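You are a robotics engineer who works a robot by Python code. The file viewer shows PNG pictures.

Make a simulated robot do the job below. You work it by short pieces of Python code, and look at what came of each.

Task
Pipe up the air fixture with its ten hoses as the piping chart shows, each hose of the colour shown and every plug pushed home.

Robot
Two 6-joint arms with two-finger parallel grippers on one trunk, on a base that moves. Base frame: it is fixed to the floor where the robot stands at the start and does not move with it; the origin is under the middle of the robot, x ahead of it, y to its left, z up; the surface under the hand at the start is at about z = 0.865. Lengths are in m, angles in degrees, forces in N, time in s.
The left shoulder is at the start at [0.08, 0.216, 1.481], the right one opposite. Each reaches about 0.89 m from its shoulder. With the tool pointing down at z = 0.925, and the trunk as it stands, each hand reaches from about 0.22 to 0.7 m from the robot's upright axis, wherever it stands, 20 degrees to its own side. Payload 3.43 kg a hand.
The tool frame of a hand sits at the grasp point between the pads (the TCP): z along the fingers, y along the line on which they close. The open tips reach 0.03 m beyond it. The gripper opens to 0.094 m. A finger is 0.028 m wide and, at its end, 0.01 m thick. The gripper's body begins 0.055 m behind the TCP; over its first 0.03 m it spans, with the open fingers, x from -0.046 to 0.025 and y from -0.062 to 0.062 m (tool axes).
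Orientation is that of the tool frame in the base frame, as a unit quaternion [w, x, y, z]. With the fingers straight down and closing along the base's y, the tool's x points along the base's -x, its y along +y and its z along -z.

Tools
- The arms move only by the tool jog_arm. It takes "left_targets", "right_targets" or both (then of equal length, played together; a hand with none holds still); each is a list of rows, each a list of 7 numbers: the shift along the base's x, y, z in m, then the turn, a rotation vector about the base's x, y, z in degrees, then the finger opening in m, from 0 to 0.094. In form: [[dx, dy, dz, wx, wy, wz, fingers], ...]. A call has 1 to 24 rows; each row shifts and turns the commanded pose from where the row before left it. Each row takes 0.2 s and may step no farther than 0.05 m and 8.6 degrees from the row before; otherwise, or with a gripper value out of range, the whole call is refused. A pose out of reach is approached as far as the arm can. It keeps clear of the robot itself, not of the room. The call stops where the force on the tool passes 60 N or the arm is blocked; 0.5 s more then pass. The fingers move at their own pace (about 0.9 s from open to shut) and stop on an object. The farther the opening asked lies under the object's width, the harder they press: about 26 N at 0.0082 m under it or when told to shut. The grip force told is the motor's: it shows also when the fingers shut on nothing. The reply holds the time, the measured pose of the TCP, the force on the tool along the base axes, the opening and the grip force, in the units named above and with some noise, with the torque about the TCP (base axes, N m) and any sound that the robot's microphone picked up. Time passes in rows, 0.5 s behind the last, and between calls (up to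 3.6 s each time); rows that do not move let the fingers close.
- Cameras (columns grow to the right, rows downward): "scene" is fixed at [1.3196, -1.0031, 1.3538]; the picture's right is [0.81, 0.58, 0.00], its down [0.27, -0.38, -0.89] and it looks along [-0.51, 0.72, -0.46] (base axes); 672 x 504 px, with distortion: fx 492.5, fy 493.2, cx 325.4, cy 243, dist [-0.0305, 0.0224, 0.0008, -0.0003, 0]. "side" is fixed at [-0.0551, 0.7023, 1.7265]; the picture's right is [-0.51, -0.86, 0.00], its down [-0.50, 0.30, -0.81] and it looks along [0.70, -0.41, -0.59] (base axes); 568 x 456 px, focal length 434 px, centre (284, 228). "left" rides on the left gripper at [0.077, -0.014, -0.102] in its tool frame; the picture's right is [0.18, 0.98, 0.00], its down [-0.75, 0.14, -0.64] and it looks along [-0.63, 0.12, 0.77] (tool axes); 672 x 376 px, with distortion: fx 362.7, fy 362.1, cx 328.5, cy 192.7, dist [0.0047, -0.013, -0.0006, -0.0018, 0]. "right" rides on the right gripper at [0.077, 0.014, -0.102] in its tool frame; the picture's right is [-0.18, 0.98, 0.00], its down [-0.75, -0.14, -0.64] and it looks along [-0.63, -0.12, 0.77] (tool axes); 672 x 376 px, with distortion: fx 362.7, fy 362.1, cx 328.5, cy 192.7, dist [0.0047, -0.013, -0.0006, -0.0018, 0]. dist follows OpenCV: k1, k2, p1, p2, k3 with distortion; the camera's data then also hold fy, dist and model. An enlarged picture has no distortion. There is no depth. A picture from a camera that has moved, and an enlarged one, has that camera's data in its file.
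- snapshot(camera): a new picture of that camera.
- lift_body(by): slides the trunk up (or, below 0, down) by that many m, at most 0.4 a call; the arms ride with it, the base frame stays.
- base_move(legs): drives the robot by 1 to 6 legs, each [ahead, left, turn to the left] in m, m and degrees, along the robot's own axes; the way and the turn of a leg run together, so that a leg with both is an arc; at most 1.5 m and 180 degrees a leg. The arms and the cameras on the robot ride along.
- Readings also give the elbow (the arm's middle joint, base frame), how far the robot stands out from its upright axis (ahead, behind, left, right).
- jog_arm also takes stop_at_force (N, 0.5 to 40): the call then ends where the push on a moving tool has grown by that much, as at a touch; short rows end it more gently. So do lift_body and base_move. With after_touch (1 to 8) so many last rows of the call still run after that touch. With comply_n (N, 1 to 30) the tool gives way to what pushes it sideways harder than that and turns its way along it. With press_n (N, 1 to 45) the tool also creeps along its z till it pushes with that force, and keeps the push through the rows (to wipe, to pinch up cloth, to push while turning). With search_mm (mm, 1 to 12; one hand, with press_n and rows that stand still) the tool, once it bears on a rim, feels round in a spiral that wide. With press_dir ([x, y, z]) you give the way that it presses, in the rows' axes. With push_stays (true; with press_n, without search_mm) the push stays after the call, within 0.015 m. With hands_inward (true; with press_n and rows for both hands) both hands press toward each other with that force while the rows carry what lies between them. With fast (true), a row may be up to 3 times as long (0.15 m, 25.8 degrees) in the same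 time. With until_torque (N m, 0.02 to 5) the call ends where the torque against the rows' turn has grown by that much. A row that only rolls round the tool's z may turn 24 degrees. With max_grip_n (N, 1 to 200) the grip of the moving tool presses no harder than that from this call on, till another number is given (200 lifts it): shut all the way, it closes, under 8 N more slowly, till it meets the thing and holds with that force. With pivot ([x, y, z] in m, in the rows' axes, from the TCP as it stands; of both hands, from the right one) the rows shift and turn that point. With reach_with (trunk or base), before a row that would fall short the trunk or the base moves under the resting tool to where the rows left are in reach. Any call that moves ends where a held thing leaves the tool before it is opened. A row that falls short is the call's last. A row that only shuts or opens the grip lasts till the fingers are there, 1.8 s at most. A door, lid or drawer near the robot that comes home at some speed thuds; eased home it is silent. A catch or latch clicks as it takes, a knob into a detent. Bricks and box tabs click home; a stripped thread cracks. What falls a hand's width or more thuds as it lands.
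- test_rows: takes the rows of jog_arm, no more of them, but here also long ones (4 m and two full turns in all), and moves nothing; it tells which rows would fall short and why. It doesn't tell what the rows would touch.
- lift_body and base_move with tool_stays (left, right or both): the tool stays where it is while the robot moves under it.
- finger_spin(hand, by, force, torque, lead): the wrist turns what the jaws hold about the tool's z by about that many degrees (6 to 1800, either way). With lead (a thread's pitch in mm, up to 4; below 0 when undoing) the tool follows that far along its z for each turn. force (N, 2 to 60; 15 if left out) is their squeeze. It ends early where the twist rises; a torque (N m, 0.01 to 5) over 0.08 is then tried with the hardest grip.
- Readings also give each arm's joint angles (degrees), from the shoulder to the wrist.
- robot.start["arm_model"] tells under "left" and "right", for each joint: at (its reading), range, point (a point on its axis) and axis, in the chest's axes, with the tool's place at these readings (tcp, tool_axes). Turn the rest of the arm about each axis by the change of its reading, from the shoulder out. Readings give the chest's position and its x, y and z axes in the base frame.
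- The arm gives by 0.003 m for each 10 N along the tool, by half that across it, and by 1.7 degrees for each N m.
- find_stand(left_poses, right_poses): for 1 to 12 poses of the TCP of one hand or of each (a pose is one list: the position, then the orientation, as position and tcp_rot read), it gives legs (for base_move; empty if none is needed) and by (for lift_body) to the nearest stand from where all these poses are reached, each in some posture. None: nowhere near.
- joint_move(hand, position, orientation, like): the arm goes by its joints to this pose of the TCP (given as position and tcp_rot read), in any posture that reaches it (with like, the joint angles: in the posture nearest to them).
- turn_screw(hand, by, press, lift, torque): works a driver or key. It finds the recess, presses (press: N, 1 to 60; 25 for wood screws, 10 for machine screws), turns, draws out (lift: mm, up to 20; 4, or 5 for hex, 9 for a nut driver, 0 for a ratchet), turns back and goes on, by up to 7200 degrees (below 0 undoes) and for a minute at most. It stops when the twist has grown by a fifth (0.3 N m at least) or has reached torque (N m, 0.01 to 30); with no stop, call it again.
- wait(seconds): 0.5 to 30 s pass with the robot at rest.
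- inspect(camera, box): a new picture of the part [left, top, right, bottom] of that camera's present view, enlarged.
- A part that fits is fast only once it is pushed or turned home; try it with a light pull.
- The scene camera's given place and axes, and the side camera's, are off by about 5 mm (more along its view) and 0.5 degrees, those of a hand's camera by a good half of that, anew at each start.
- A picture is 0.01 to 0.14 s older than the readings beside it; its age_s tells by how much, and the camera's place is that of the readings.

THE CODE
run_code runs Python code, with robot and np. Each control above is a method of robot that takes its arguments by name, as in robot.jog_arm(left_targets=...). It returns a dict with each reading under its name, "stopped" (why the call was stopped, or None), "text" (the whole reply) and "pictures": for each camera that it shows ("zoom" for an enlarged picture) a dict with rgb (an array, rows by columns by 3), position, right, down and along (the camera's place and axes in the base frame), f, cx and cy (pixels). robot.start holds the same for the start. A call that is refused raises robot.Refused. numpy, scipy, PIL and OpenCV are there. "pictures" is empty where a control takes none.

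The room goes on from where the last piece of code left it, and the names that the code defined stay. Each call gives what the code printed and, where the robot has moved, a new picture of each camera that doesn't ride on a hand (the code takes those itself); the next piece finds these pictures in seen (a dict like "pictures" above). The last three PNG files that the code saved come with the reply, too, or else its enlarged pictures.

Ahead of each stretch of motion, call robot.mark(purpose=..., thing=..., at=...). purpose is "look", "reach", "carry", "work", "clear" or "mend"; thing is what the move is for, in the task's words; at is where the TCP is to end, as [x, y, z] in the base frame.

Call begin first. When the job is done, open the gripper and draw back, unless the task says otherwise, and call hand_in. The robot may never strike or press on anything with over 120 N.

Request:
begin()

```text
The code runs in /workdir/runs/start0.
time_s: 0.0
left_position: [0.5002, 0.1788, 1.0001]
left_tcp_rot: [0.001, 0.001, 1.0, 0.0]
left_contact_force: [0.4, -0.2, -0.2]
left_wrist_torque: [0.01, -0.01, 0.01]
left_width: 0.0936
left_grasp_force: 0.2
left_joint angles: [-5.1, 11.9, 0.0, 97.6, 0.0, -109.5, 5.1]
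left_elbow: [0.1909, 0.2076, 1.1344]
right_position: [0.6216, -0.2285, 1.0971]
right_tcp_rot: [-0.001, 0.0, 1.0, 0.0]
right_contact_force: [-0.9, -0.8, -0.4]
right_wrist_torque: [-0.01, -0.03, 0.01]
right_width: 0.094
right_grasp_force: 0.2
right_joint angles: [1.4, 34.7, 0.0, 79.9, 0.0, -114.6, -1.4]
right_elbow: [0.3162, -0.2216, 1.2026]
trunk travel left (down, up): [-0.812, 0.028]
robot x, y, heading: [-0.0021, -0.0011, -0.1]
stands out: [0.667, 0.332, 0.304, 0.305]
chest position: [-0.0001, 0.0014, 1.4805]
chest axes: [[1.0, 0.0, -0.0003], [0.0, 1.0, 0.0], [0.0003, 0.0, 1.0]]
at 0 s; pictures: scene, side
```

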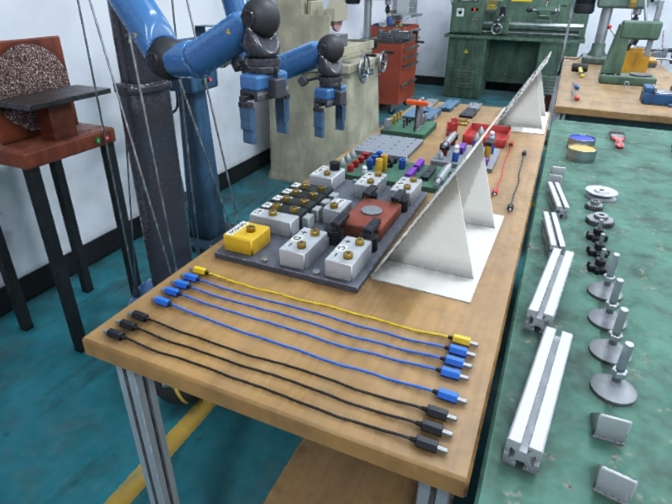

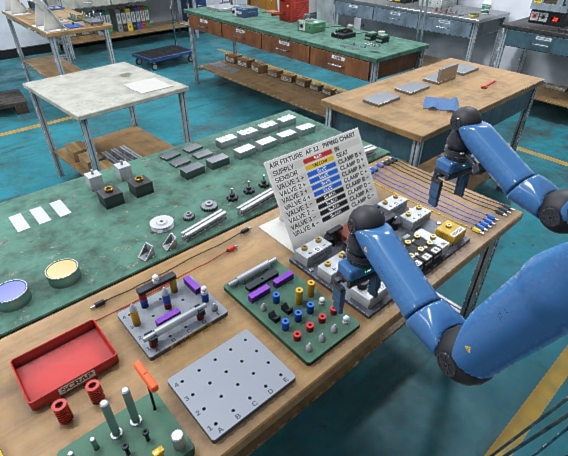

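```python
from PIL import Image
import cv2, json
def save(p,name):
    Image.fromarray(np.asarray(p['rgb']).astype(np.uint8)).save(name)
print(robot.start.keys())
print({k:(v if k!='rgb' else None) for k,v in robot.start['pictures']['scene'].items()})
r=robot.inspect(camera='side',box=[255,120,395,250]); save(r['pictures']['zoom'],'chart.png')
print({k:(v if k!='rgb' else v.shape) for k,v in r['pictures']['zoom'].items()})
L0=robot.snapshot(camera='left')['pictures']['left']; save(L0,'l0.png')
R0=robot.snapshot(camera='right')['pictures']['right']; save(R0,'r0.png')
print({k:(v if k!='rgb' else v.shape) for k,v in L0.items()})
print(robot.start['arm_model'])
```

```text
dict_keys(['stopped', 'text', 'time_s', 'left_position', 'left_tcp_rot', 'left_contact_force', 'left_wrist_torque', 'left_width', 'left_grasp_force', 'left_joint angles', 'left_elbow', 'right_position', 'right_tcp_rot', 'right_contact_force', 'right_wrist_torque', 'right_width', 'right_grasp_force', 'right_joint angles', 'right_elbow', 'trunk travel left (down, up)', 'robot x, y, heading', 'stands out', 'chest position', 'chest axes', 'pictures', 'arm_model'])
{'position': array([ 1.3196, -1.0031,  1.3538]), 'right': array([0.8144, 0.5803, 0.    ]), 'down': array([ 0.2694, -0.3781, -0.8857]), 'along': array([-0.514 ,  0.7213, -0.4643]), 'f': 492.5, 'cx': 325.4, 'cy': 243.0, 'fy': 493.2, 'dist': array([-0.0305,  0.0224,  0.0008, -0.0003,  0.    ]), 'model': 'radial', 'age_s': 0.099, 'rgb': None}
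{'position': array([-0.0551,  0.7023,  1.7265]), 'right': array([-0.5081, -0.8613,  0.    ]), 'down': array([-0.5043,  0.2975, -0.8106]), 'along': array([ 0.6982, -0.4119, -0.5855]), 'f': 1520.5, 'cx': 140.2, 'cy': 378.8, 'age_s': 0.089, 'rgb': (456, 568, 3)}
{'position': array([0.425 , 0.1637, 1.1006]), 'right': array([-1.845e-01,  9.828e-01, -2.000e-04]), 'down': array([0.753 , 0.1415, 0.6427]), 'along': array([ 0.6316,  0.1185, -0.7662]), 'f': 362.7, 'cx': 328.5, 'cy': 192.7, 'fy': 362.1, 'dist': array([ 0.0047, -0.013 , -0.0006, -0.0018,  0.    ]), 'model': 'radial', 'age_s': 0.09, 'rgb': (376, 672, 3)}
{'left': {'at': [-5.12, 11.91, 0.0, 97.64, 0.0, -109.55, 5.12], 'range': [[-107.0, 107.0], [-66.0, 124.0], [0.0, 0.0], [2.0, 147.0], [-164.0, 164.0], [-115.0, 115.0], [-172.0, 172.0]], 'point': [[0.0796, 0.2156, 0.1021], [0.0796, 0.2156, 0.0002], [0.102, 0.2136, -0.1062], [0.1903, 0.2057, -0.3467], [0.298, 0.1961, -0.3476], [0.5006, 0.1779, -0.2753], [0.5006, 0.1779, -0.3453]], 'axis': [[-0.0003, 0.0, 1.0], [-0.0893, -0.996, 0.0], [0.0, 0.0, 0.0], [-0.0893, -0.996, 0.0], [-0.9385, 0.0841, -0.3348], [-0.0893, -0.996, -0.0001], [-0.0002, 0.0, 1.0]], 'slides': [False, False, False, False, False, False, False], 'tcp': [0.5007, 0.1779, -0.4803], 'tool_axes': [[-1.0, 0.0001, -0.0002], [0.0001, 1.0, 0.0], [0.0002, 0.0, -1.0]]}, 'right': {'at': [1.44, 34.69, 0.0, 79.88, 0.0, -114.56, -1.44], 'range': [[-107.0, 107.0], [-66.0, 124.0], [0.0, 0.0], [2.0, 147.0], [-164.0, 164.0], [-115.0, 115.0], [-172.0, 172.0]], 'point': [[0.0796, -0.2156, 0.1021], [0.0796, -0.2156, 0.0002], [0.1415, -0.2172, -0.0892], [0.3163, -0.2216, -0.2767], [0.4241, -0.2243, -0.2681], [0.6204, -0.2292, -0.1783], [0.6204, -0.2292, -0.2483]], 'axis': [[0.0003, 0.0, -1.0], [-0.0252, -0.9997, 0.0], [0.0, 0.0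, 0.0], [-0.0252, -0.9997, 0.0], [0.9091, -0.0229, 0.4159], [-0.0252, -0.9997, 0.0001], [0.0003, -0.0001, -1.0]], 'slides': [False, False, False, False, False, False, False], 'tcp': [0.6205, -0.2293, -0.3833], 'tool_axes': [[-1.0, 0.0001, -0.0003], [0.0001, 1.0, -0.0001], [0.0003, -0.0001, -1.0]]}}
at 0 s; pictures: chart.png, l0.png, r0.png
```

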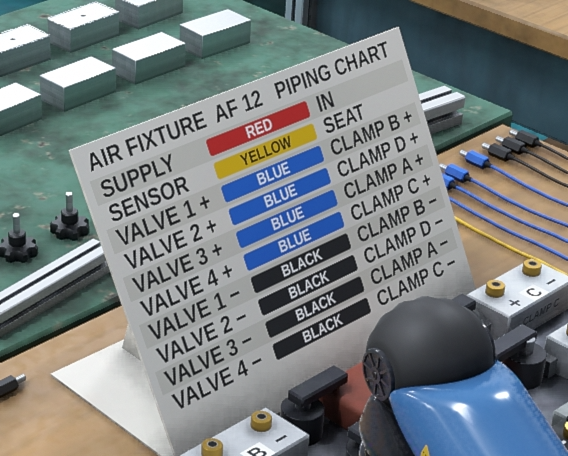

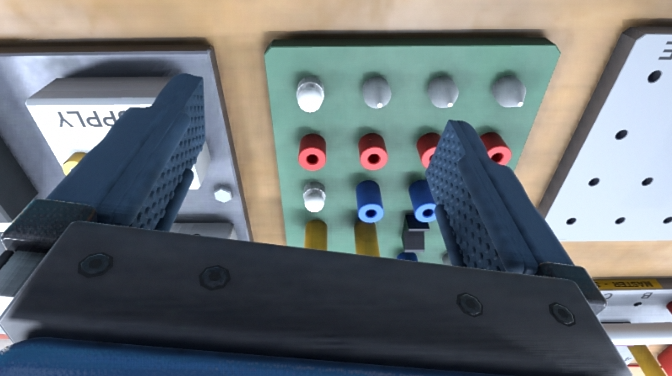

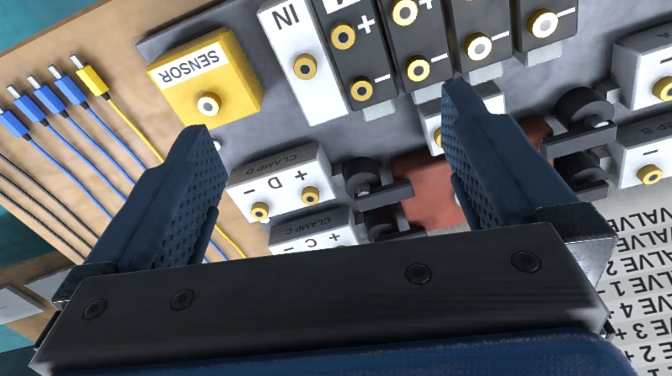

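```python
def zoom(cam,box,name=None):
    p=robot.inspect(camera=cam,box=list(box))['pictures']['zoom']
    if name: save(p,name)
    return p
zs1=zoom('scene',[210,150,434,318],'a.png')
zs2=zoom('side',[280,170,480,330],'b.png')
zs3=zoom('side',[30,200,270,392],'c.png')
```

```text
at 0 s; pictures: a.png, b.png, c.png
```

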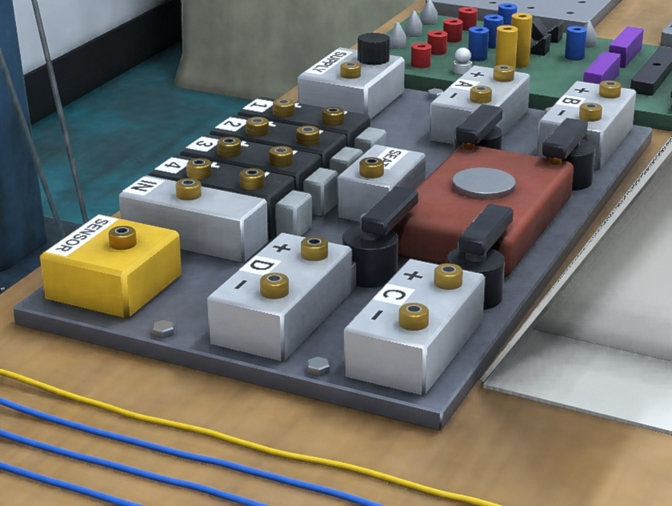

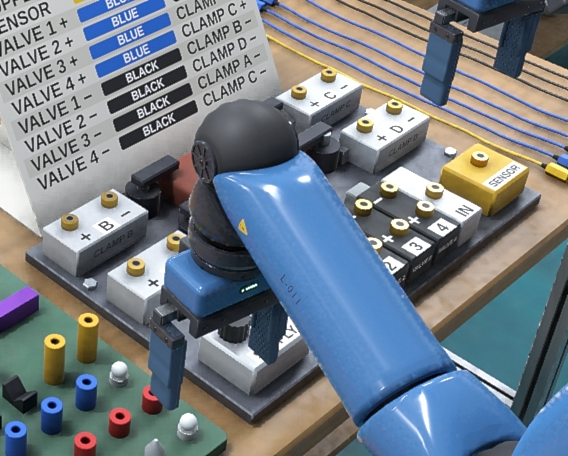

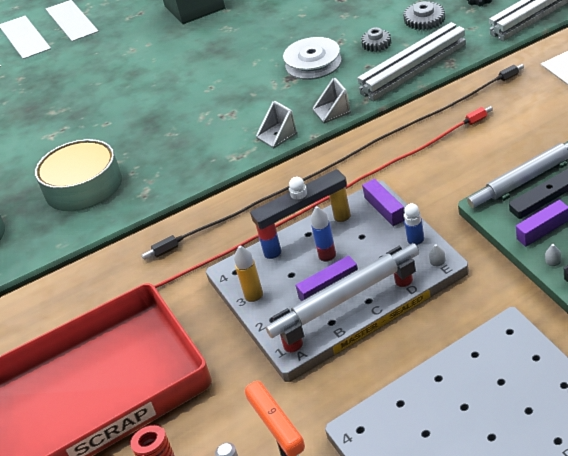

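```python
zs4=zoom('scene',[95,250,235,355],'a.png')
zs5=zoom('scene',[370,325,550,460],'b.png')
zs6=zoom('scene',[440,110,580,215],'c.png')
```

```text
at 0 s; pictures: a.png, b.png, c.png
```

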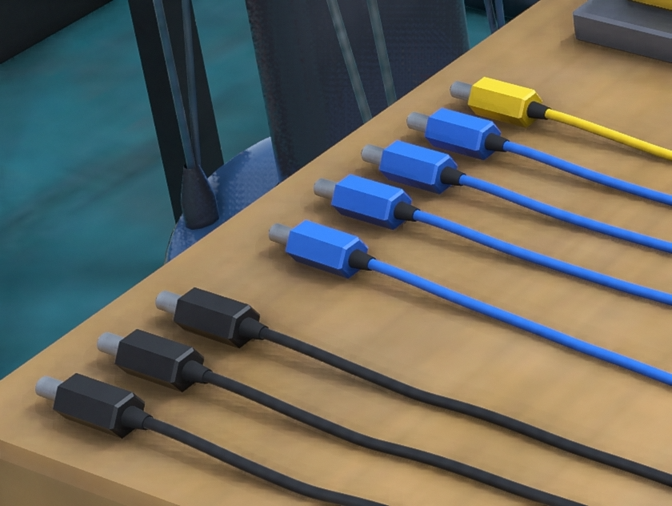

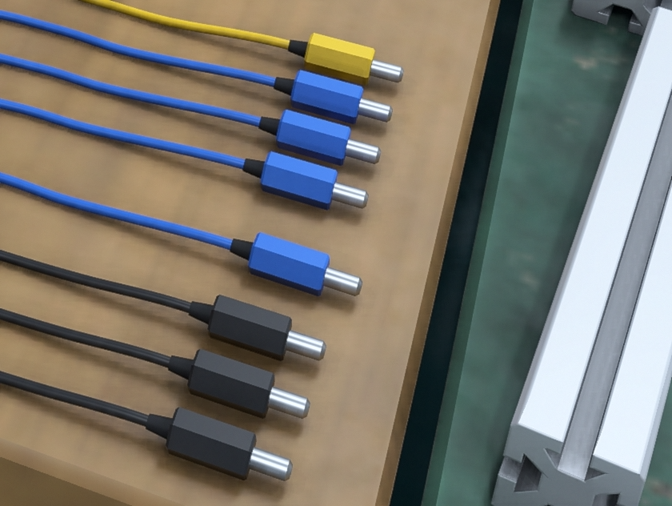

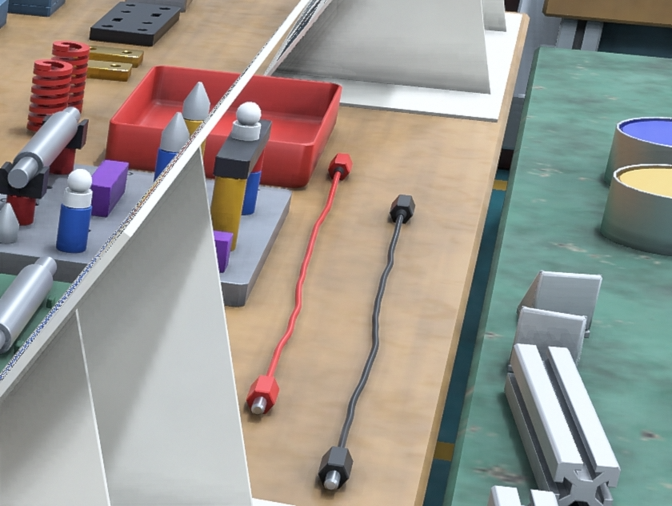

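```python
from scipy.spatial.transform import Rotation as Rot
from scipy.optimize import least_squares
np.set_printoptions(precision=4,suppress=True,linewidth=150)
def camR(p): return np.array([p['right'],p['down'],p['along']],float).T
def Kof(p): return np.array([[p['f'],0,p['cx']],[0,p.get('fy',p['f']),p['cy']],[0,0,1.]])
def ray(p,u,v):
    d=np.array(p.get('dist',np.zeros(5)),float)
    n=cv2.undistortPoints(np.array([[[u,v]]],float),Kof(p),d)[0,0]
    r=camR(p)@np.array([n[0],n[1],1.]); return np.array(p['position'],float), r/np.linalg.norm(r)
def onz(p,u,v,z):
    o,r=ray(p,u,v); return o+r*(z-o[2])/r[2]
def proj(p,X):
    X=np.atleast_2d(np.array(X,float)); Xc=(X-p['position'])@camR(p)
    uv,_=cv2.projectPoints(Xc,np.zeros(3),np.zeros(3),Kof(p),np.array(p.get('dist',np.zeros(5)),float))
    return uv[:,0,:]
def tri(obs):
    A=np.zeros((3,3));b=np.zeros(3);rs=[ray(*o) for o in obs]
    for o,r in rs:
        M=np.eye(3)-np.outer(r,r);A+=M;b+=M@o
    X=np.linalg.solve(A,b)
    return X,np.array([np.linalg.norm(np.cross(X-o,r)) for o,r in rs])
S0=robot.start['pictures']['scene']; D0=robot.start['pictures']['side']
for n,a,b,c in [('SENSOR',(122,231),(480,156),(208,103)),('IN',(188,183),(435,187),(304,66)),('D-',(274,280),(394,103),(260,209)),('D+',(314,243),(365,122),(311,194))]:
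    print(n,tri([(zs1,*a),(zs2,*b),(R0,*c)]),tri([(zs1,*a),(zs2,*b)]))
for n,a,b in [('C-',(414,311),(327,72)),('C+',(448,271),(298,90)),('B-',(590,107),(105,198)),('B+',(611,82),(69,218)),('A+',(504,70),(136,263))]:
    print(n,tri([(zs1,*a),(zs2,*b)]))
for z in (0.865,0.873):
    print('near',[onz(zs4,*q,z) for q in [(503,100),(462,133),(418,166),(368,200),(324,249),(215,317),(157,359),(96,404)]])
    print('far',[onz(zs5,*q,z) for q in [(340,57),(327,95),(313,136),(298,180),(289,263),(250,326),(231,382),(211,442)]])
print('red',tri([(zs6,263,391),(zs3,476,116)]),'black',tri([(zs6,336,465),(zs3,509,72)]),tri([(zs6,402,207),(zs3,165,246)]))
print('red far',onz(zs6,341,165,0.873))
print('table corners',onz(S0,84,338,0.865),onz(S0,468,486,0.865),onz(S0,545,135,0.865), onz(S0,215,243,0.865))
zr1=zoom('right',[230,0,610,213],'a.png')
zr2=zoom('right',[0,20,300,188],'b.png')
zs7=zoom('scene',[290,155,440,240],'c.png')
```

```text
SENSOR (array([ 0.6614, -0.344 ,  0.9102]), array([0.0015, 0.0006, 0.0009])) (array([ 0.6611, -0.3444,  0.9102]), array([0.001, 0.001]))
IN (array([ 0.6449, -0.2554,  0.9103]), array([0.0016, 0.0007, 0.0009])) (array([ 0.6446, -0.2556,  0.9102]), array([0.0011, 0.0011]))
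D- (array([ 0.7908, -0.3386,  0.9097]), array([0.0019, 0.0023, 0.0014])) (array([ 0.7921, -0.3404,  0.9103]), array([0.0017, 0.0017]))
D+ (array([ 0.7792, -0.2795,  0.9096]), array([0.0018, 0.0014, 0.001 ])) (array([ 0.7799, -0.281 ,  0.9097]), array([0.0014, 0.0014]))
C- (array([ 0.8881, -0.3205,  0.9095]), array([0.0023, 0.0023]))
C+ (array([ 0.8754, -0.261 ,  0.9087]), array([0.0018, 0.0018]))
B- (array([0.8125, 0.0682, 0.9078]), array([0.0035, 0.0035]))
B+ (array([0.8021, 0.1237, 0.9106]), array([0.0015, 0.0015]))
A+ (array([0.7074, 0.1027, 0.9081]), array([0.0018, 0.0018]))
near [array([ 0.6469, -0.4783,  0.865 ]), array([ 0.6532, -0.5051,  0.865 ]), array([ 0.6582, -0.5313,  0.865 ]), array([ 0.6616, -0.5582,  0.865 ]), array([ 0.6747, -0.5888,  0.865 ]), array([ 0.6779, -0.6378,  0.865 ]), array([ 0.6823, -0.6642,  0.865 ]), array([ 0.6871, -0.6907,  0.865 ])]
far [array([ 1.14  , -0.3852,  0.865 ]), array([ 1.1449, -0.4116,  0.865 ]), array([ 1.1499, -0.4384,  0.865 ]), array([ 1.1549, -0.4654,  0.865 ]), array([ 1.1694, -0.5081,  0.865 ]), array([ 1.1702, -0.544 ,  0.865 ]), array([ 1.1752, -0.5706,  0.865 ]), array([ 1.1803, -0.597 ,  0.865 ])]
near [array([ 0.6579, -0.4869,  0.873 ]), array([ 0.6641, -0.5132,  0.873 ]), array([ 0.669 , -0.5391,  0.873 ]), array([ 0.6724, -0.5655,  0.873 ]), array([ 0.6853, -0.5955,  0.873 ]), array([ 0.6884, -0.6438,  0.873 ]), array([ 0.6927, -0.6697,  0.873 ]), array([ 0.6974, -0.6958,  0.873 ])]
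far [array([ 1.1429, -0.3954,  0.873 ]), array([ 1.1477, -0.4213,  0.873 ]), array([ 1.1527, -0.4476,  0.873 ]), array([ 1.1576, -0.4742,  0.873 ]), array([ 1.1719, -0.5162,  0.873 ]), array([ 1.1727, -0.5515,  0.873 ]), array([ 1.1776, -0.5776,  0.873 ]), array([ 1.1825, -0.6036,  0.873 ])]
red (array([0.97  , 0.2934, 0.8551]), array([0.0018, 0.0018])) black (array([1.0376, 0.2098, 0.8554]), array([0.0021, 0.0021])) (array([0.9328, 0.7086, 0.854 ]), array([0.0028, 0.0028]))
red far [0.8823 0.7137 0.873 ]
table corners [ 0.6558 -0.7248  0.865 ] [ 1.2423 -0.6228  0.865 ] [0.9419 0.9339 0.865 ] [ 0.586  -0.3808  0.865 ]
at 0 s; pictures: a.png, b.png, c.png
```

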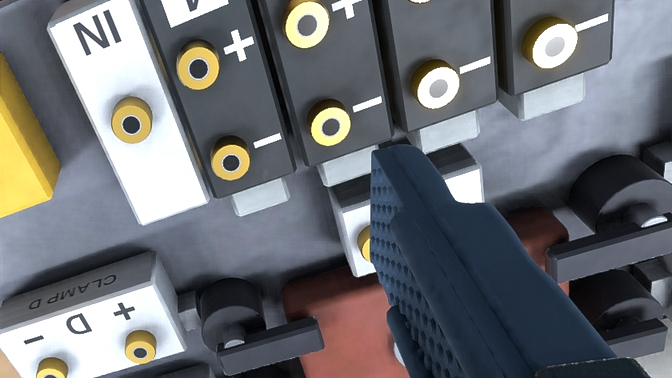

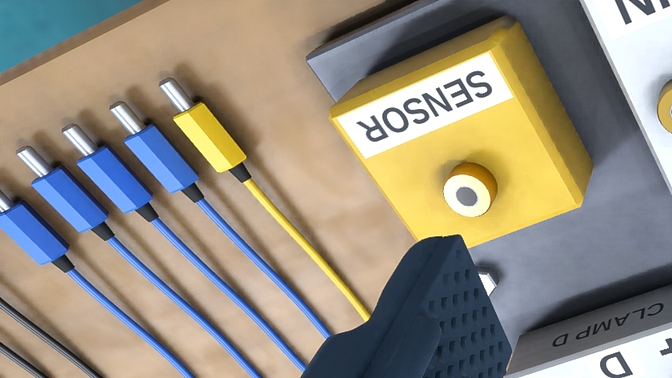

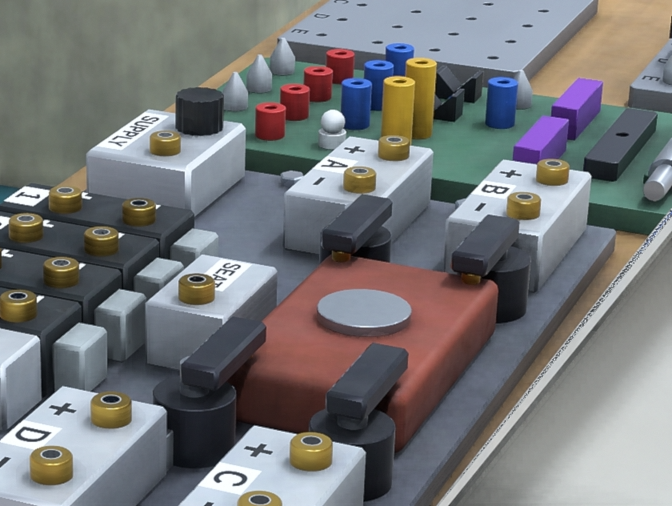

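```python
names=['SENSOR','IN','4+','4-','3+','3-','2+','2-','1+','1-','SUPPLY','SEAT','D-','D+','C-','C+','A-','A+','B-','B+']
px=[(122,231),(188,183),(199,163),(252,174),(229,141),(281,151),(257,121),(307,130),(284,101),(333,110),(350,65),(372,163),(274,280),(314,243),(414,311),(448,271),(481,90),(504,70),(590,107),(611,82)]
SK={n:onz(zs1,*q,0.9105) for n,q in zip(names,px)}
ang=np.radians(11.5);U=np.array([np.cos(ang),np.sin(ang),0]);V=np.array([-np.sin(ang),np.cos(ang),0]);Z=np.array([0,0,1.])
for n in names: print(n,SK[n],round(SK[n]@U,4),round(SK[n]@V,4))
def crop_at(cam,P,X,w,name=None):
    H,W=P['rgb'].shape[:2]
    c=proj(P,X)[0]; h=w*H/W
    l=int(np.clip(round(c[0]-w/2),0,W-w)); t=int(np.clip(round(c[1]-h/2),0,H-h))
    return zoom(cam,[l,t,l+w,int(t+h)],name)
za=crop_at('scene',S0,SK['IN']+[0,0,0],112,'a.png')
zb=crop_at('right',R0,SK['4+'],112,'b.png')
zc=crop_at('right',R0,[0.63,-0.47,0.855],112,'c.png')
```

```text
SENSOR [ 0.6606 -0.3452  0.9105] 0.5785 -0.47
IN [ 0.644  -0.2567  0.9105] 0.5799 -0.3799
4+ [ 0.6261 -0.2233  0.9105] 0.569 -0.3436
4- [ 0.6722 -0.2162  0.9105] 0.6156 -0.3458
3+ [ 0.6166 -0.1759  0.9105] 0.5692 -0.2953
3- [ 0.6626 -0.1682  0.9105] 0.6157 -0.2969
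2+ [ 0.6079 -0.1295  0.9105] 0.5699 -0.2481
2- [ 0.6529 -0.1215  0.9105] 0.6156 -0.2492
1+ [ 0.5979 -0.0805  0.9105] 0.5699 -0.1981
1- [ 0.6439 -0.0734  0.9105] 0.6163 -0.2003
SUPPLY [0.5909 0.0257 0.9105] 0.5841 -0.0926
SEAT [ 0.7337 -0.1466  0.9105] 0.6897 -0.2899
D- [ 0.7911 -0.3418  0.9105] 0.7071 -0.4927
D+ [ 0.7799 -0.2833  0.9105] 0.7078 -0.4331
C- [ 0.8877 -0.324   0.9105] 0.8053 -0.4945
C+ [ 0.8762 -0.2656  0.9105] 0.8056 -0.435
A- [0.7196 0.0387 0.9105] 0.7129 -0.1055
A+ [0.7101 0.0944 0.9105] 0.7147 -0.0491
B- [0.8145 0.0566 0.9105] 0.8095 -0.1069
B+ [0.8016 0.1216 0.9105] 0.8097 -0.0406
at 0 s; pictures: a.png, b.png, c.png
```

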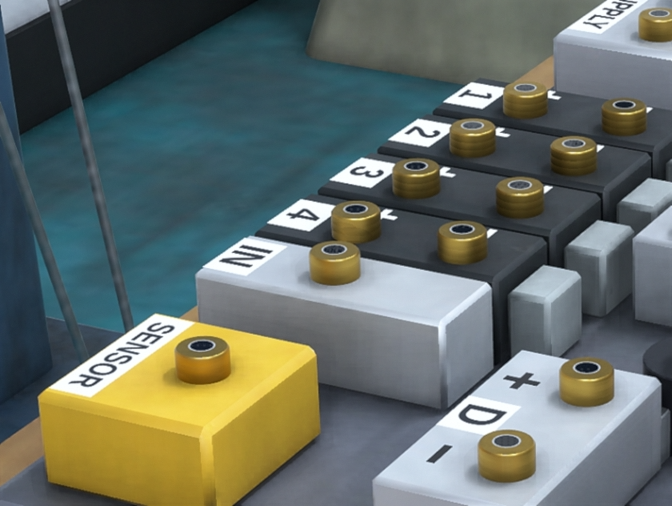

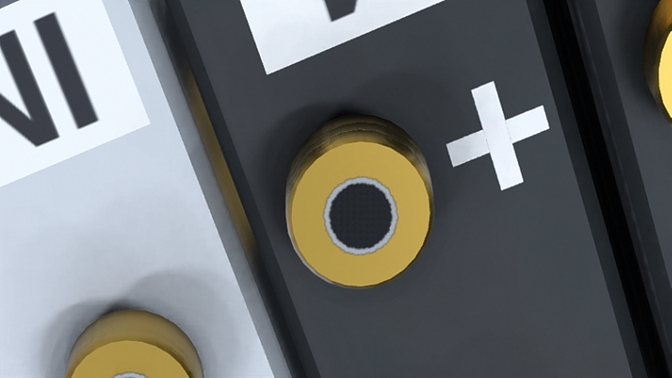

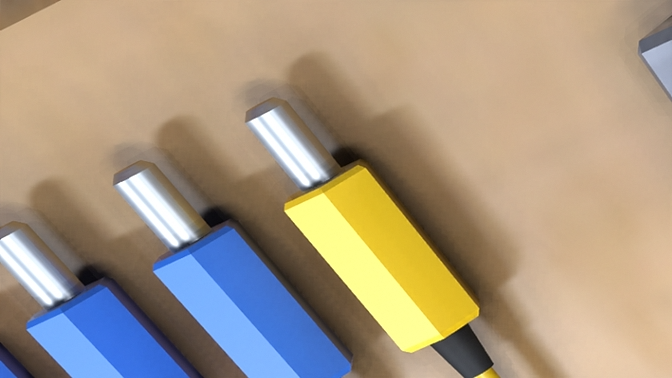

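```python
import time
zt=zoom('scene',[40,170,440,470],'a.png')
zg=zoom('scene',[190,0,390,150],'b.png')
zg2=zoom('side',[405,100,545,212],'c.png')
def uv(X): X=np.array(X); return np.array([X@U,X@V,X[2]])
for q in [(84,338),(468,486),(545,135),(215,243)]: print(uv(onz(S0,*q,0.847)))
for q in [(523,210),(300,400),(0,340),(258,218)]: print(uv(onz(D0,*q,0.847)))
```

```text
[ 0.4762 -0.8261  0.847 ]
[ 1.0932 -0.8436  0.847 ]
[1.1097 0.8    0.847 ]
[ 0.4764 -0.4621  0.847 ]
[ 0.486  -0.8445  0.847 ]
[0.4785 0.2971 0.847 ]
[1.1132 0.749  0.847 ]
[ 1.0981 -0.088   0.847 ]
at 0 s; pictures: a.png, b.png, c.png
```

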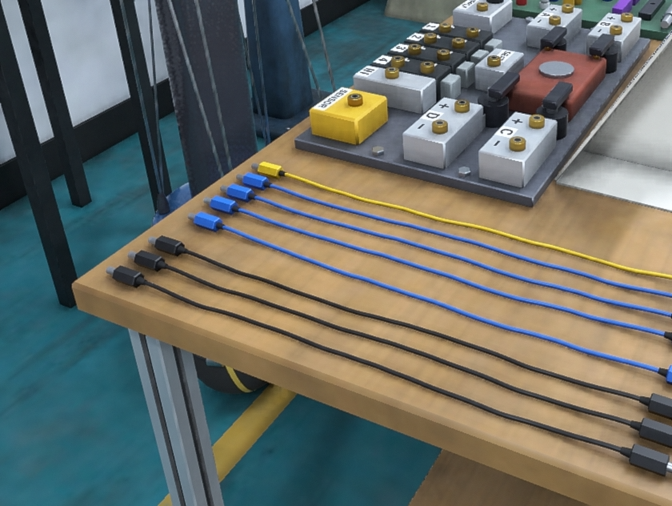

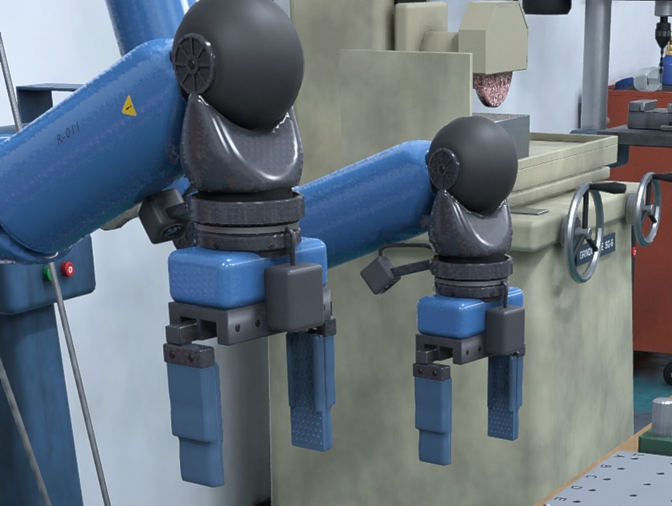

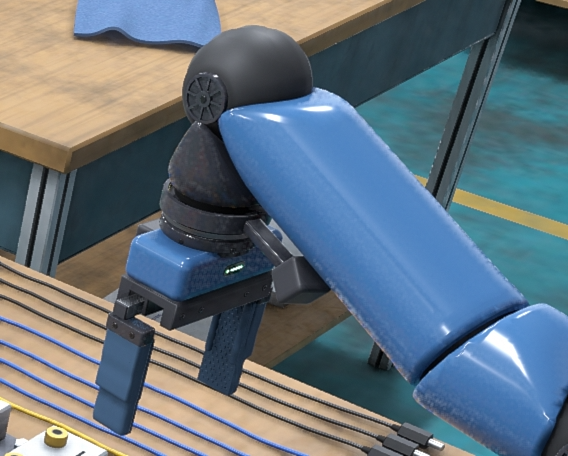

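```python
def draw(p,lines,name,pts=(),scale=1):
    im=np.ascontiguousarray(np.asarray(p['rgb']).astype(np.uint8)).copy()
    if scale!=1: im=cv2.resize(im,None,fx=scale,fy=scale,interpolation=cv2.INTER_CUBIC)
    for L,c in lines:
        q=(proj(p,L)+0.5)*scale-0.5
        cv2.polylines(im,[np.round(q*16).astype(np.int32)],False,c,1,cv2.LINE_AA,4)
    for X,c in pts:
        q=(proj(p,X)[0]+0.5)*scale-0.5
        cv2.drawMarker(im,(int(round(q[0])),int(round(q[1]))),c,cv2.MARKER_CROSS,9,1)
    Image.fromarray(im).save(name)
zb=zoom('scene',[0,0,560,420])
th=np.linspace(0,2*np.pi,60)
circ=lambda r,z,c=(0,0):np.c_[c[0]+r*np.cos(th),c[1]+r*np.sin(th),np.full_like(th,z)]
draw(zb,[(np.array([[0,0,0],[0,0,1.3]]),(255,0,0)),(circ(0.3,0),(255,0,0)),(circ(0.1,0.85),(255,255,0)),(circ(0.1,1.2),(255,255,0)),(circ(0.3,0.25),(0,255,0)),(np.array([[0,0,.85],[0.3,0,.85]]),(255,0,255))],'a.png',scale=1.5)
zb2=zoom('scene',[110,250,310,420],'b.png')
zb3=zoom('side',[380,250,568,456],'c.png')
for z in (0.15,0.2,0.25,0.3): print(z,uv(onz(zt,440,450,z)),uv(onz(zt,405,505,z)))
print(robot.find_stand(right_poses=[[0.9328,0.7086,0.87,0,0,1,0]])['text'])
```

```text
0.15 [ 0.608  -0.3306  0.15  ] [ 0.6047 -0.4556  0.15  ]
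0.2 [ 0.6281 -0.3687  0.2   ] [ 0.625  -0.4884  0.2   ]
0.25 [ 0.6483 -0.4067  0.25  ] [ 0.6453 -0.5212  0.25  ]
0.3 [ 0.6684 -0.4447  0.3   ] [ 0.6655 -0.5541  0.3   ]
legs: [[0.225, 0.525, 0.0], [0.0, 0.0, 60.0]]
by: -0.2
at 0 s; pictures: scene, side, a.png, b.png, c.png
```

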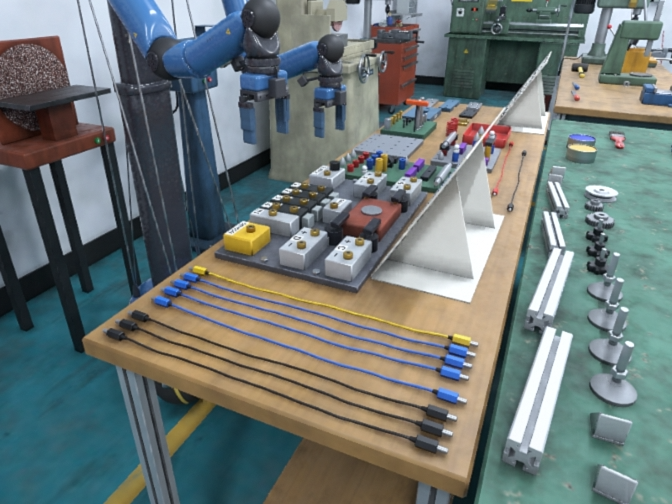

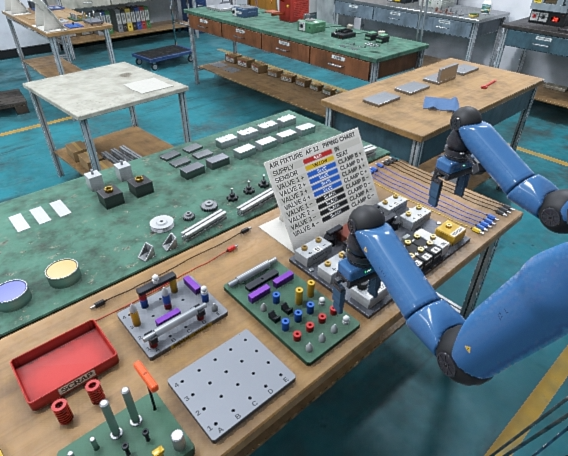

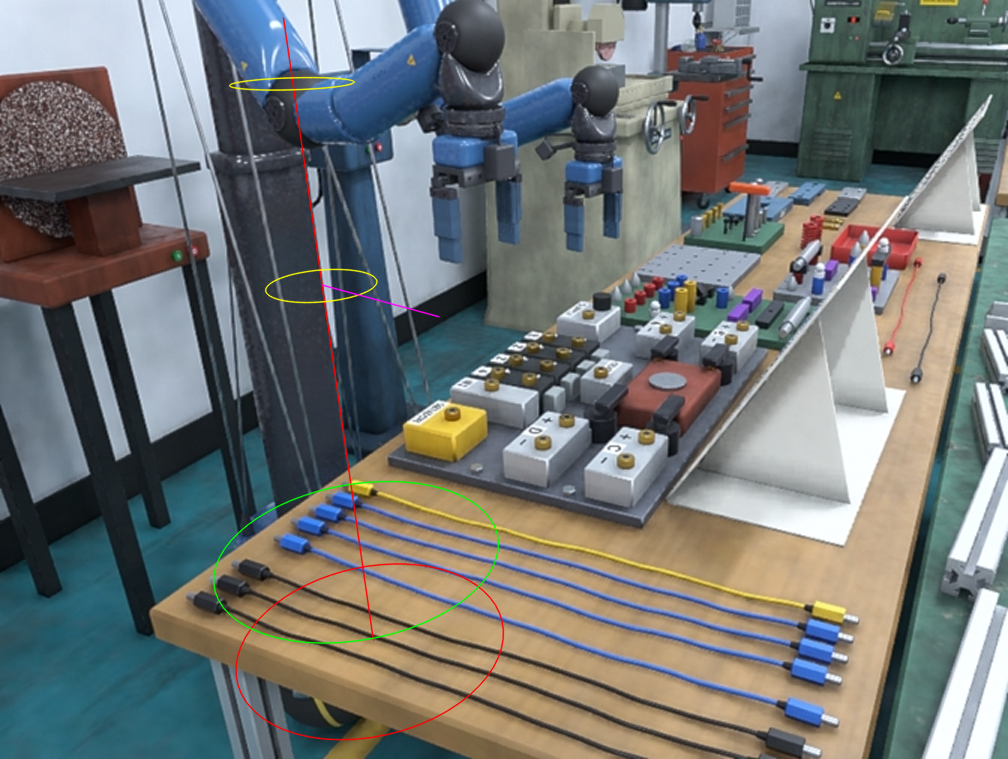

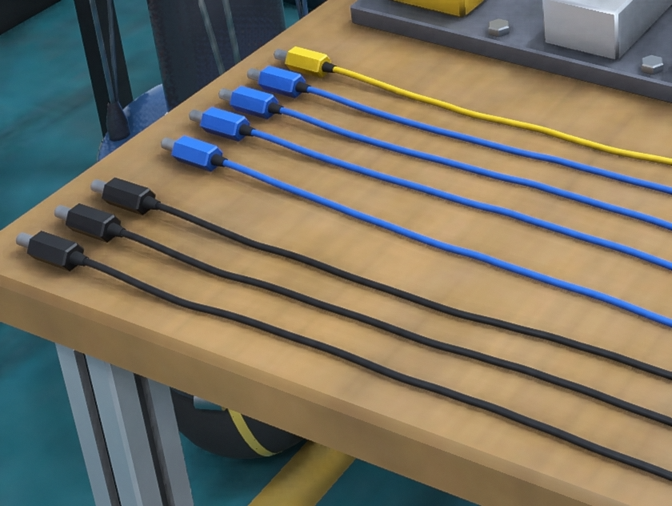

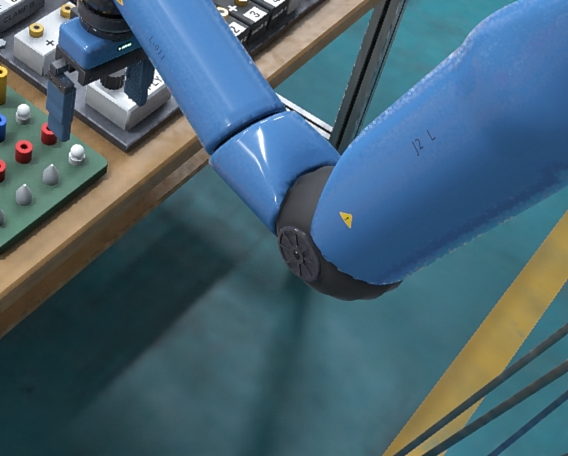

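```python
def W(u,v,z): return u*U+v*V+z*Z
for u in (1.0,1.1,1.2,1.3,1.5):
    r=robot.find_stand(right_poses=[list(W(u,0.2,0.87))+[0,0,1,0]])
    print(u,r['text'].replace('\n',' '), uv([r['legs'][0][0],r['legs'][0][1],0]) if r.get('legs') else None)
zb4=zoom('side',[380,250,500,346],'a.png')
zb5=zoom('scene',[100,340,320,504],'b.png')
zb6=zoom('scene',[80,0,300,300],'c.png')
for z in (0.15,0.2,0.25,0.3,0.35,0.4): print(z,uv(onz(zb3,200,178,z)),uv(onz(zb3,110,247,z)))
```

```text
1.0 legs: [[0.3, 0.15, 0.0], [0.0, 0.0, 60.0]] by: -0.2 [0.3239 0.0872 0.    ]
1.1 legs: [[0.3, 0.225, 0.0], [0.0, 0.0, 90.0]] by: -0.2 [0.3388 0.1607 0.    ]
1.2 legs: None by: None None
1.3 legs: None by: None None
1.5 legs: None by: None None
0.15 [ 0.73   -0.6236  0.15  ] [ 0.7445 -0.3466  0.15  ]
0.2 [ 0.7095 -0.5817  0.2   ] [ 0.7237 -0.3135  0.2   ]
0.25 [ 0.6891 -0.5397  0.25  ] [ 0.7028 -0.2803  0.25  ]
0.3 [ 0.6687 -0.4978  0.3   ] [ 0.6819 -0.2471  0.3   ]
0.35 [ 0.6483 -0.4558  0.35  ] [ 0.661 -0.214  0.35 ]
0.4 [ 0.6278 -0.4139  0.4   ] [ 0.6401 -0.1808  0.4   ]
at 0 s; pictures: scene, side, a.png, b.png, c.png
```

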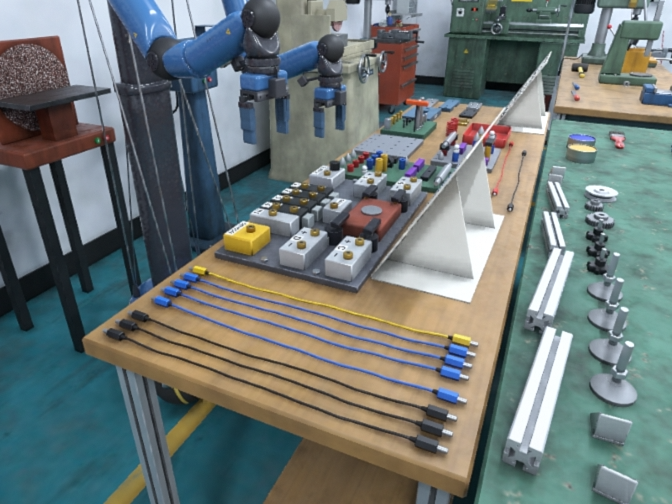

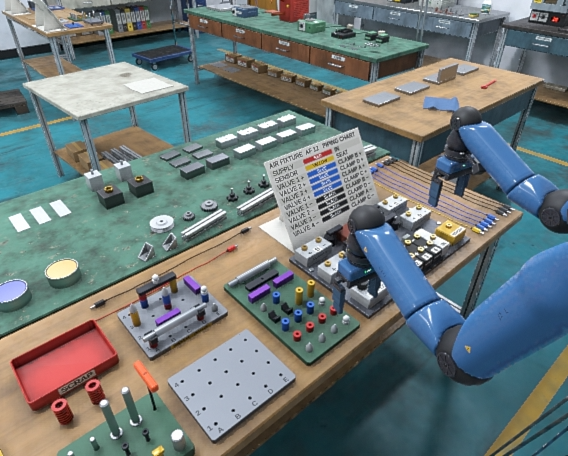

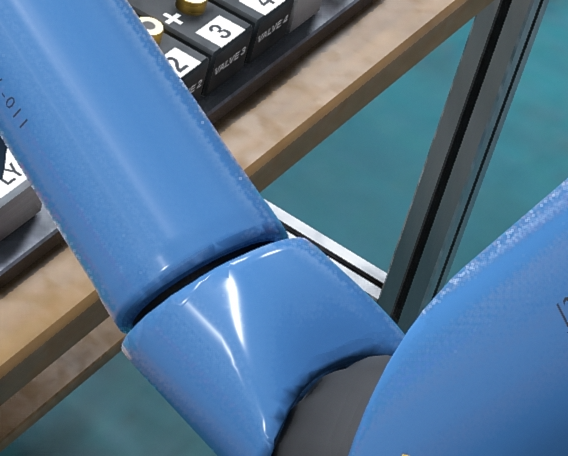

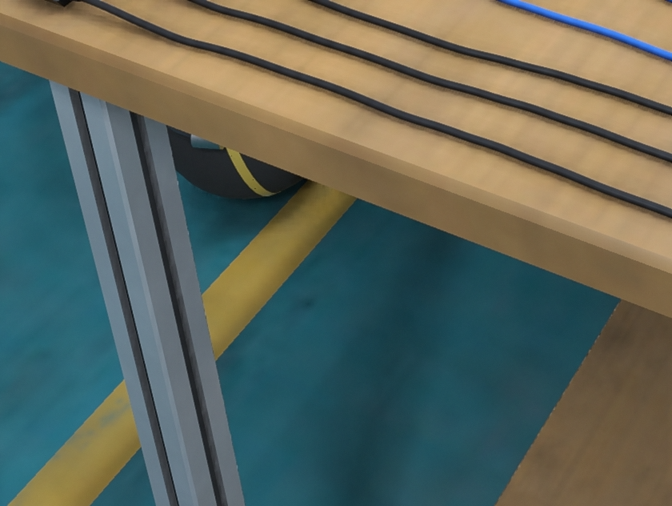

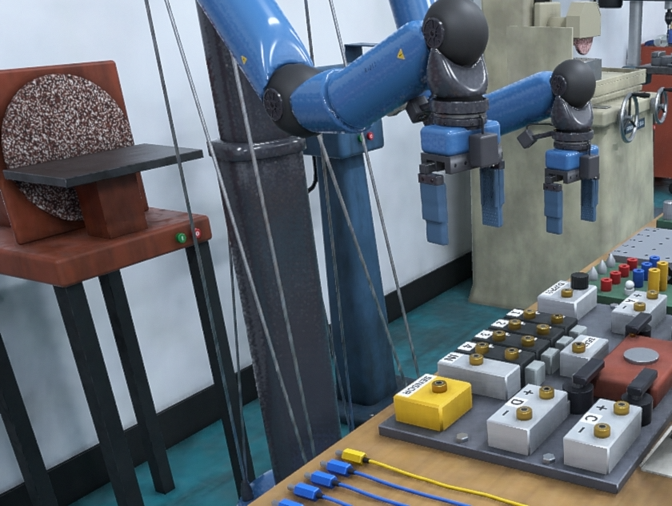

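```python
zp1=crop_at('scene',S0,W(1.05,-0.63,0.855),112,'a.png')
zp2=crop_at('scene',S0,[0.622,-0.2285,1.11],112,'b.png')
zp3=crop_at('side',D0,W(0.54,-0.66,0.855),95,'c.png')
```

```text
at 0 s; pictures: a.png, b.png, c.png
```

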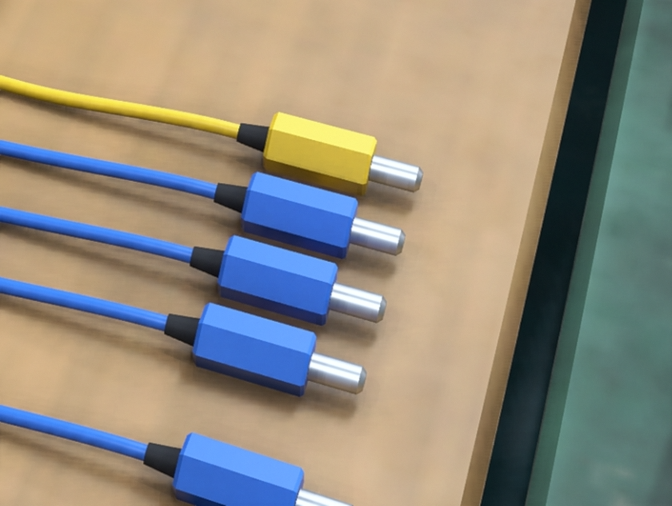

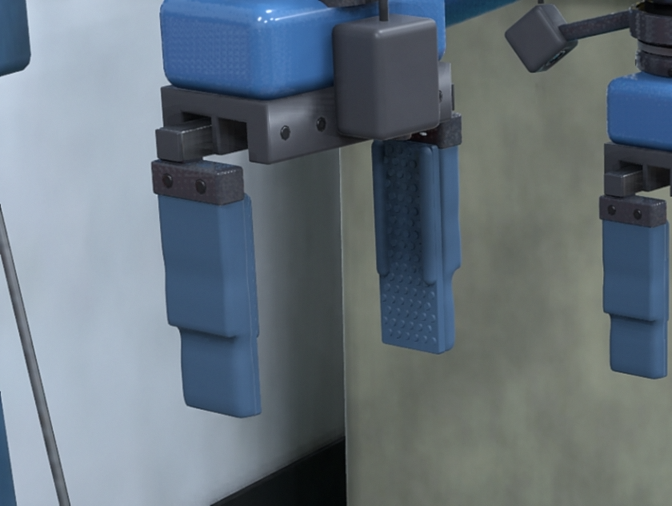

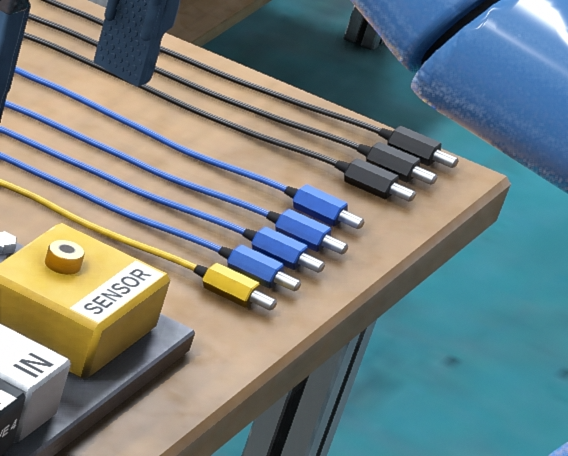

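```python
rs=[robot.snapshot(camera='right') for i in range(6)]
print(rs[0].keys()); print(rs[0]['text'])
for r in rs: print(r['pictures']['right']['position'],r['pictures']['right']['along'],r.get('right_position'))
def patch(p,X,half_m=0.016,out=140):
    c=proj(p,X)[0]; d=(np.array(X)-p['position'])@p['along']; h=half_m*p['f']/d
    s=out/(2*h); M=np.array([[s,0,out/2-s*c[0]],[0,s,out/2-s*c[1]]])
    return cv2.warpAffine(np.asarray(p['rgb']).astype(np.uint8),M,(out,out),flags=cv2.INTER_CUBIC),c,s
def ringfit(p,X0,rad=0.0042,rng=0.006):
    # correlate a flat dark disc inside a bright ring, on the plane z=X0[2]
    g=np.asarray(p['rgb']).astype(np.float32); g=(g[...,0]+g[...,1])/2
    st=0.0002; n=int((rng+0.008)/st); a=np.arange(-n,n+1)*st
    xx,yy=np.meshgrid(a,a); P=np.c_[X0[0]+xx.ravel(),X0[1]+yy.ravel(),np.full(xx.size,X0[2])]
    q=proj(p,P).astype(np.float32); o=cv2.remap(g,q[:,0].reshape(xx.shape),q[:,1].reshape(xx.shape),cv2.INTER_LINEAR)
    m=int(0.0056/st); b=np.arange(-m,m+1)*st; rr=np.hypot(*np.meshgrid(b,b))
    T=np.clip((rr-0.0036)/0.0006+0.5,0,1).astype(np.float32); mask=(rr<0.0056).astype(np.float32)
    c=cv2.matchTemplate(o,T,cv2.TM_CCOEFF_NORMED,mask=mask); c=np.nan_to_num(c,nan=-1,posinf=-1,neginf=-1)
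    h=c.shape[0]//2; k=int(rng/st); c=c[h-k:h+k+1,h-k:h+k+1]
    j,i=np.unravel_index(np.argmax(c),c.shape)
    X=np.array([X0[0]+(i-k)*st,X0[1]+(j-k)*st,X0[2]])
    return X,c[j,i]
OBS=[]
def sheet(tiles,name,ncol=7):
    while len(tiles)%ncol: tiles.append(np.zeros_like(tiles[0]))
    Image.fromarray(np.vstack([np.hstack(tiles[i:i+ncol]) for i in range(0,len(tiles),ncol)])).save(name)
cand={}
for cam,P,w,nm in [('scene',S0,112,'a.png'),('side',D0,95,'b.png'),('right',R0,112,'c.png')]:
    tiles=[]
    for n in names:
        c=proj(P,SK[n])[0]; H,Wd=P['rgb'].shape[:2]
        if not(5<c[0]<Wd-5 and 5<c[1]<H-5): continue
        p=crop_at(cam,P,SK[n],w)
        X,sc=ringfit(p,SK[n],rng=0.009 if n[0] in 'ABS' else 0.005)
        t,c,s=patch(p,X); cv2.drawMarker(t,(70,70),(255,0,0),cv2.MARKER_CROSS,7,1); cv2.putText(t,f'{n} {sc:.2f}',(2,12),0,0.45,(0,255,0),1)
        tiles.append(t); cand[cam,n]=(p,c,sc)
    sheet(tiles,nm)
```

```text
dict_keys(['stopped', 'text', 'taken', 'pictures'])
taken
[ 0.5422 -0.2152  1.1998] [ 0.6303 -0.1189 -0.7672] None
[ 0.5422 -0.2152  1.1998] [ 0.6303 -0.1189 -0.7672] None
[ 0.5422 -0.2152  1.1998] [ 0.6303 -0.1189 -0.7672] None
[ 0.5422 -0.2152  1.1998] [ 0.6303 -0.1189 -0.7672] None
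[ 0.5422 -0.2152  1.1998] [ 0.6303 -0.1189 -0.7672] None
[ 0.5422 -0.2152  1.1998] [ 0.6303 -0.1189 -0.7672] None
at 0 s; pictures: a.png, b.png, c.png
```

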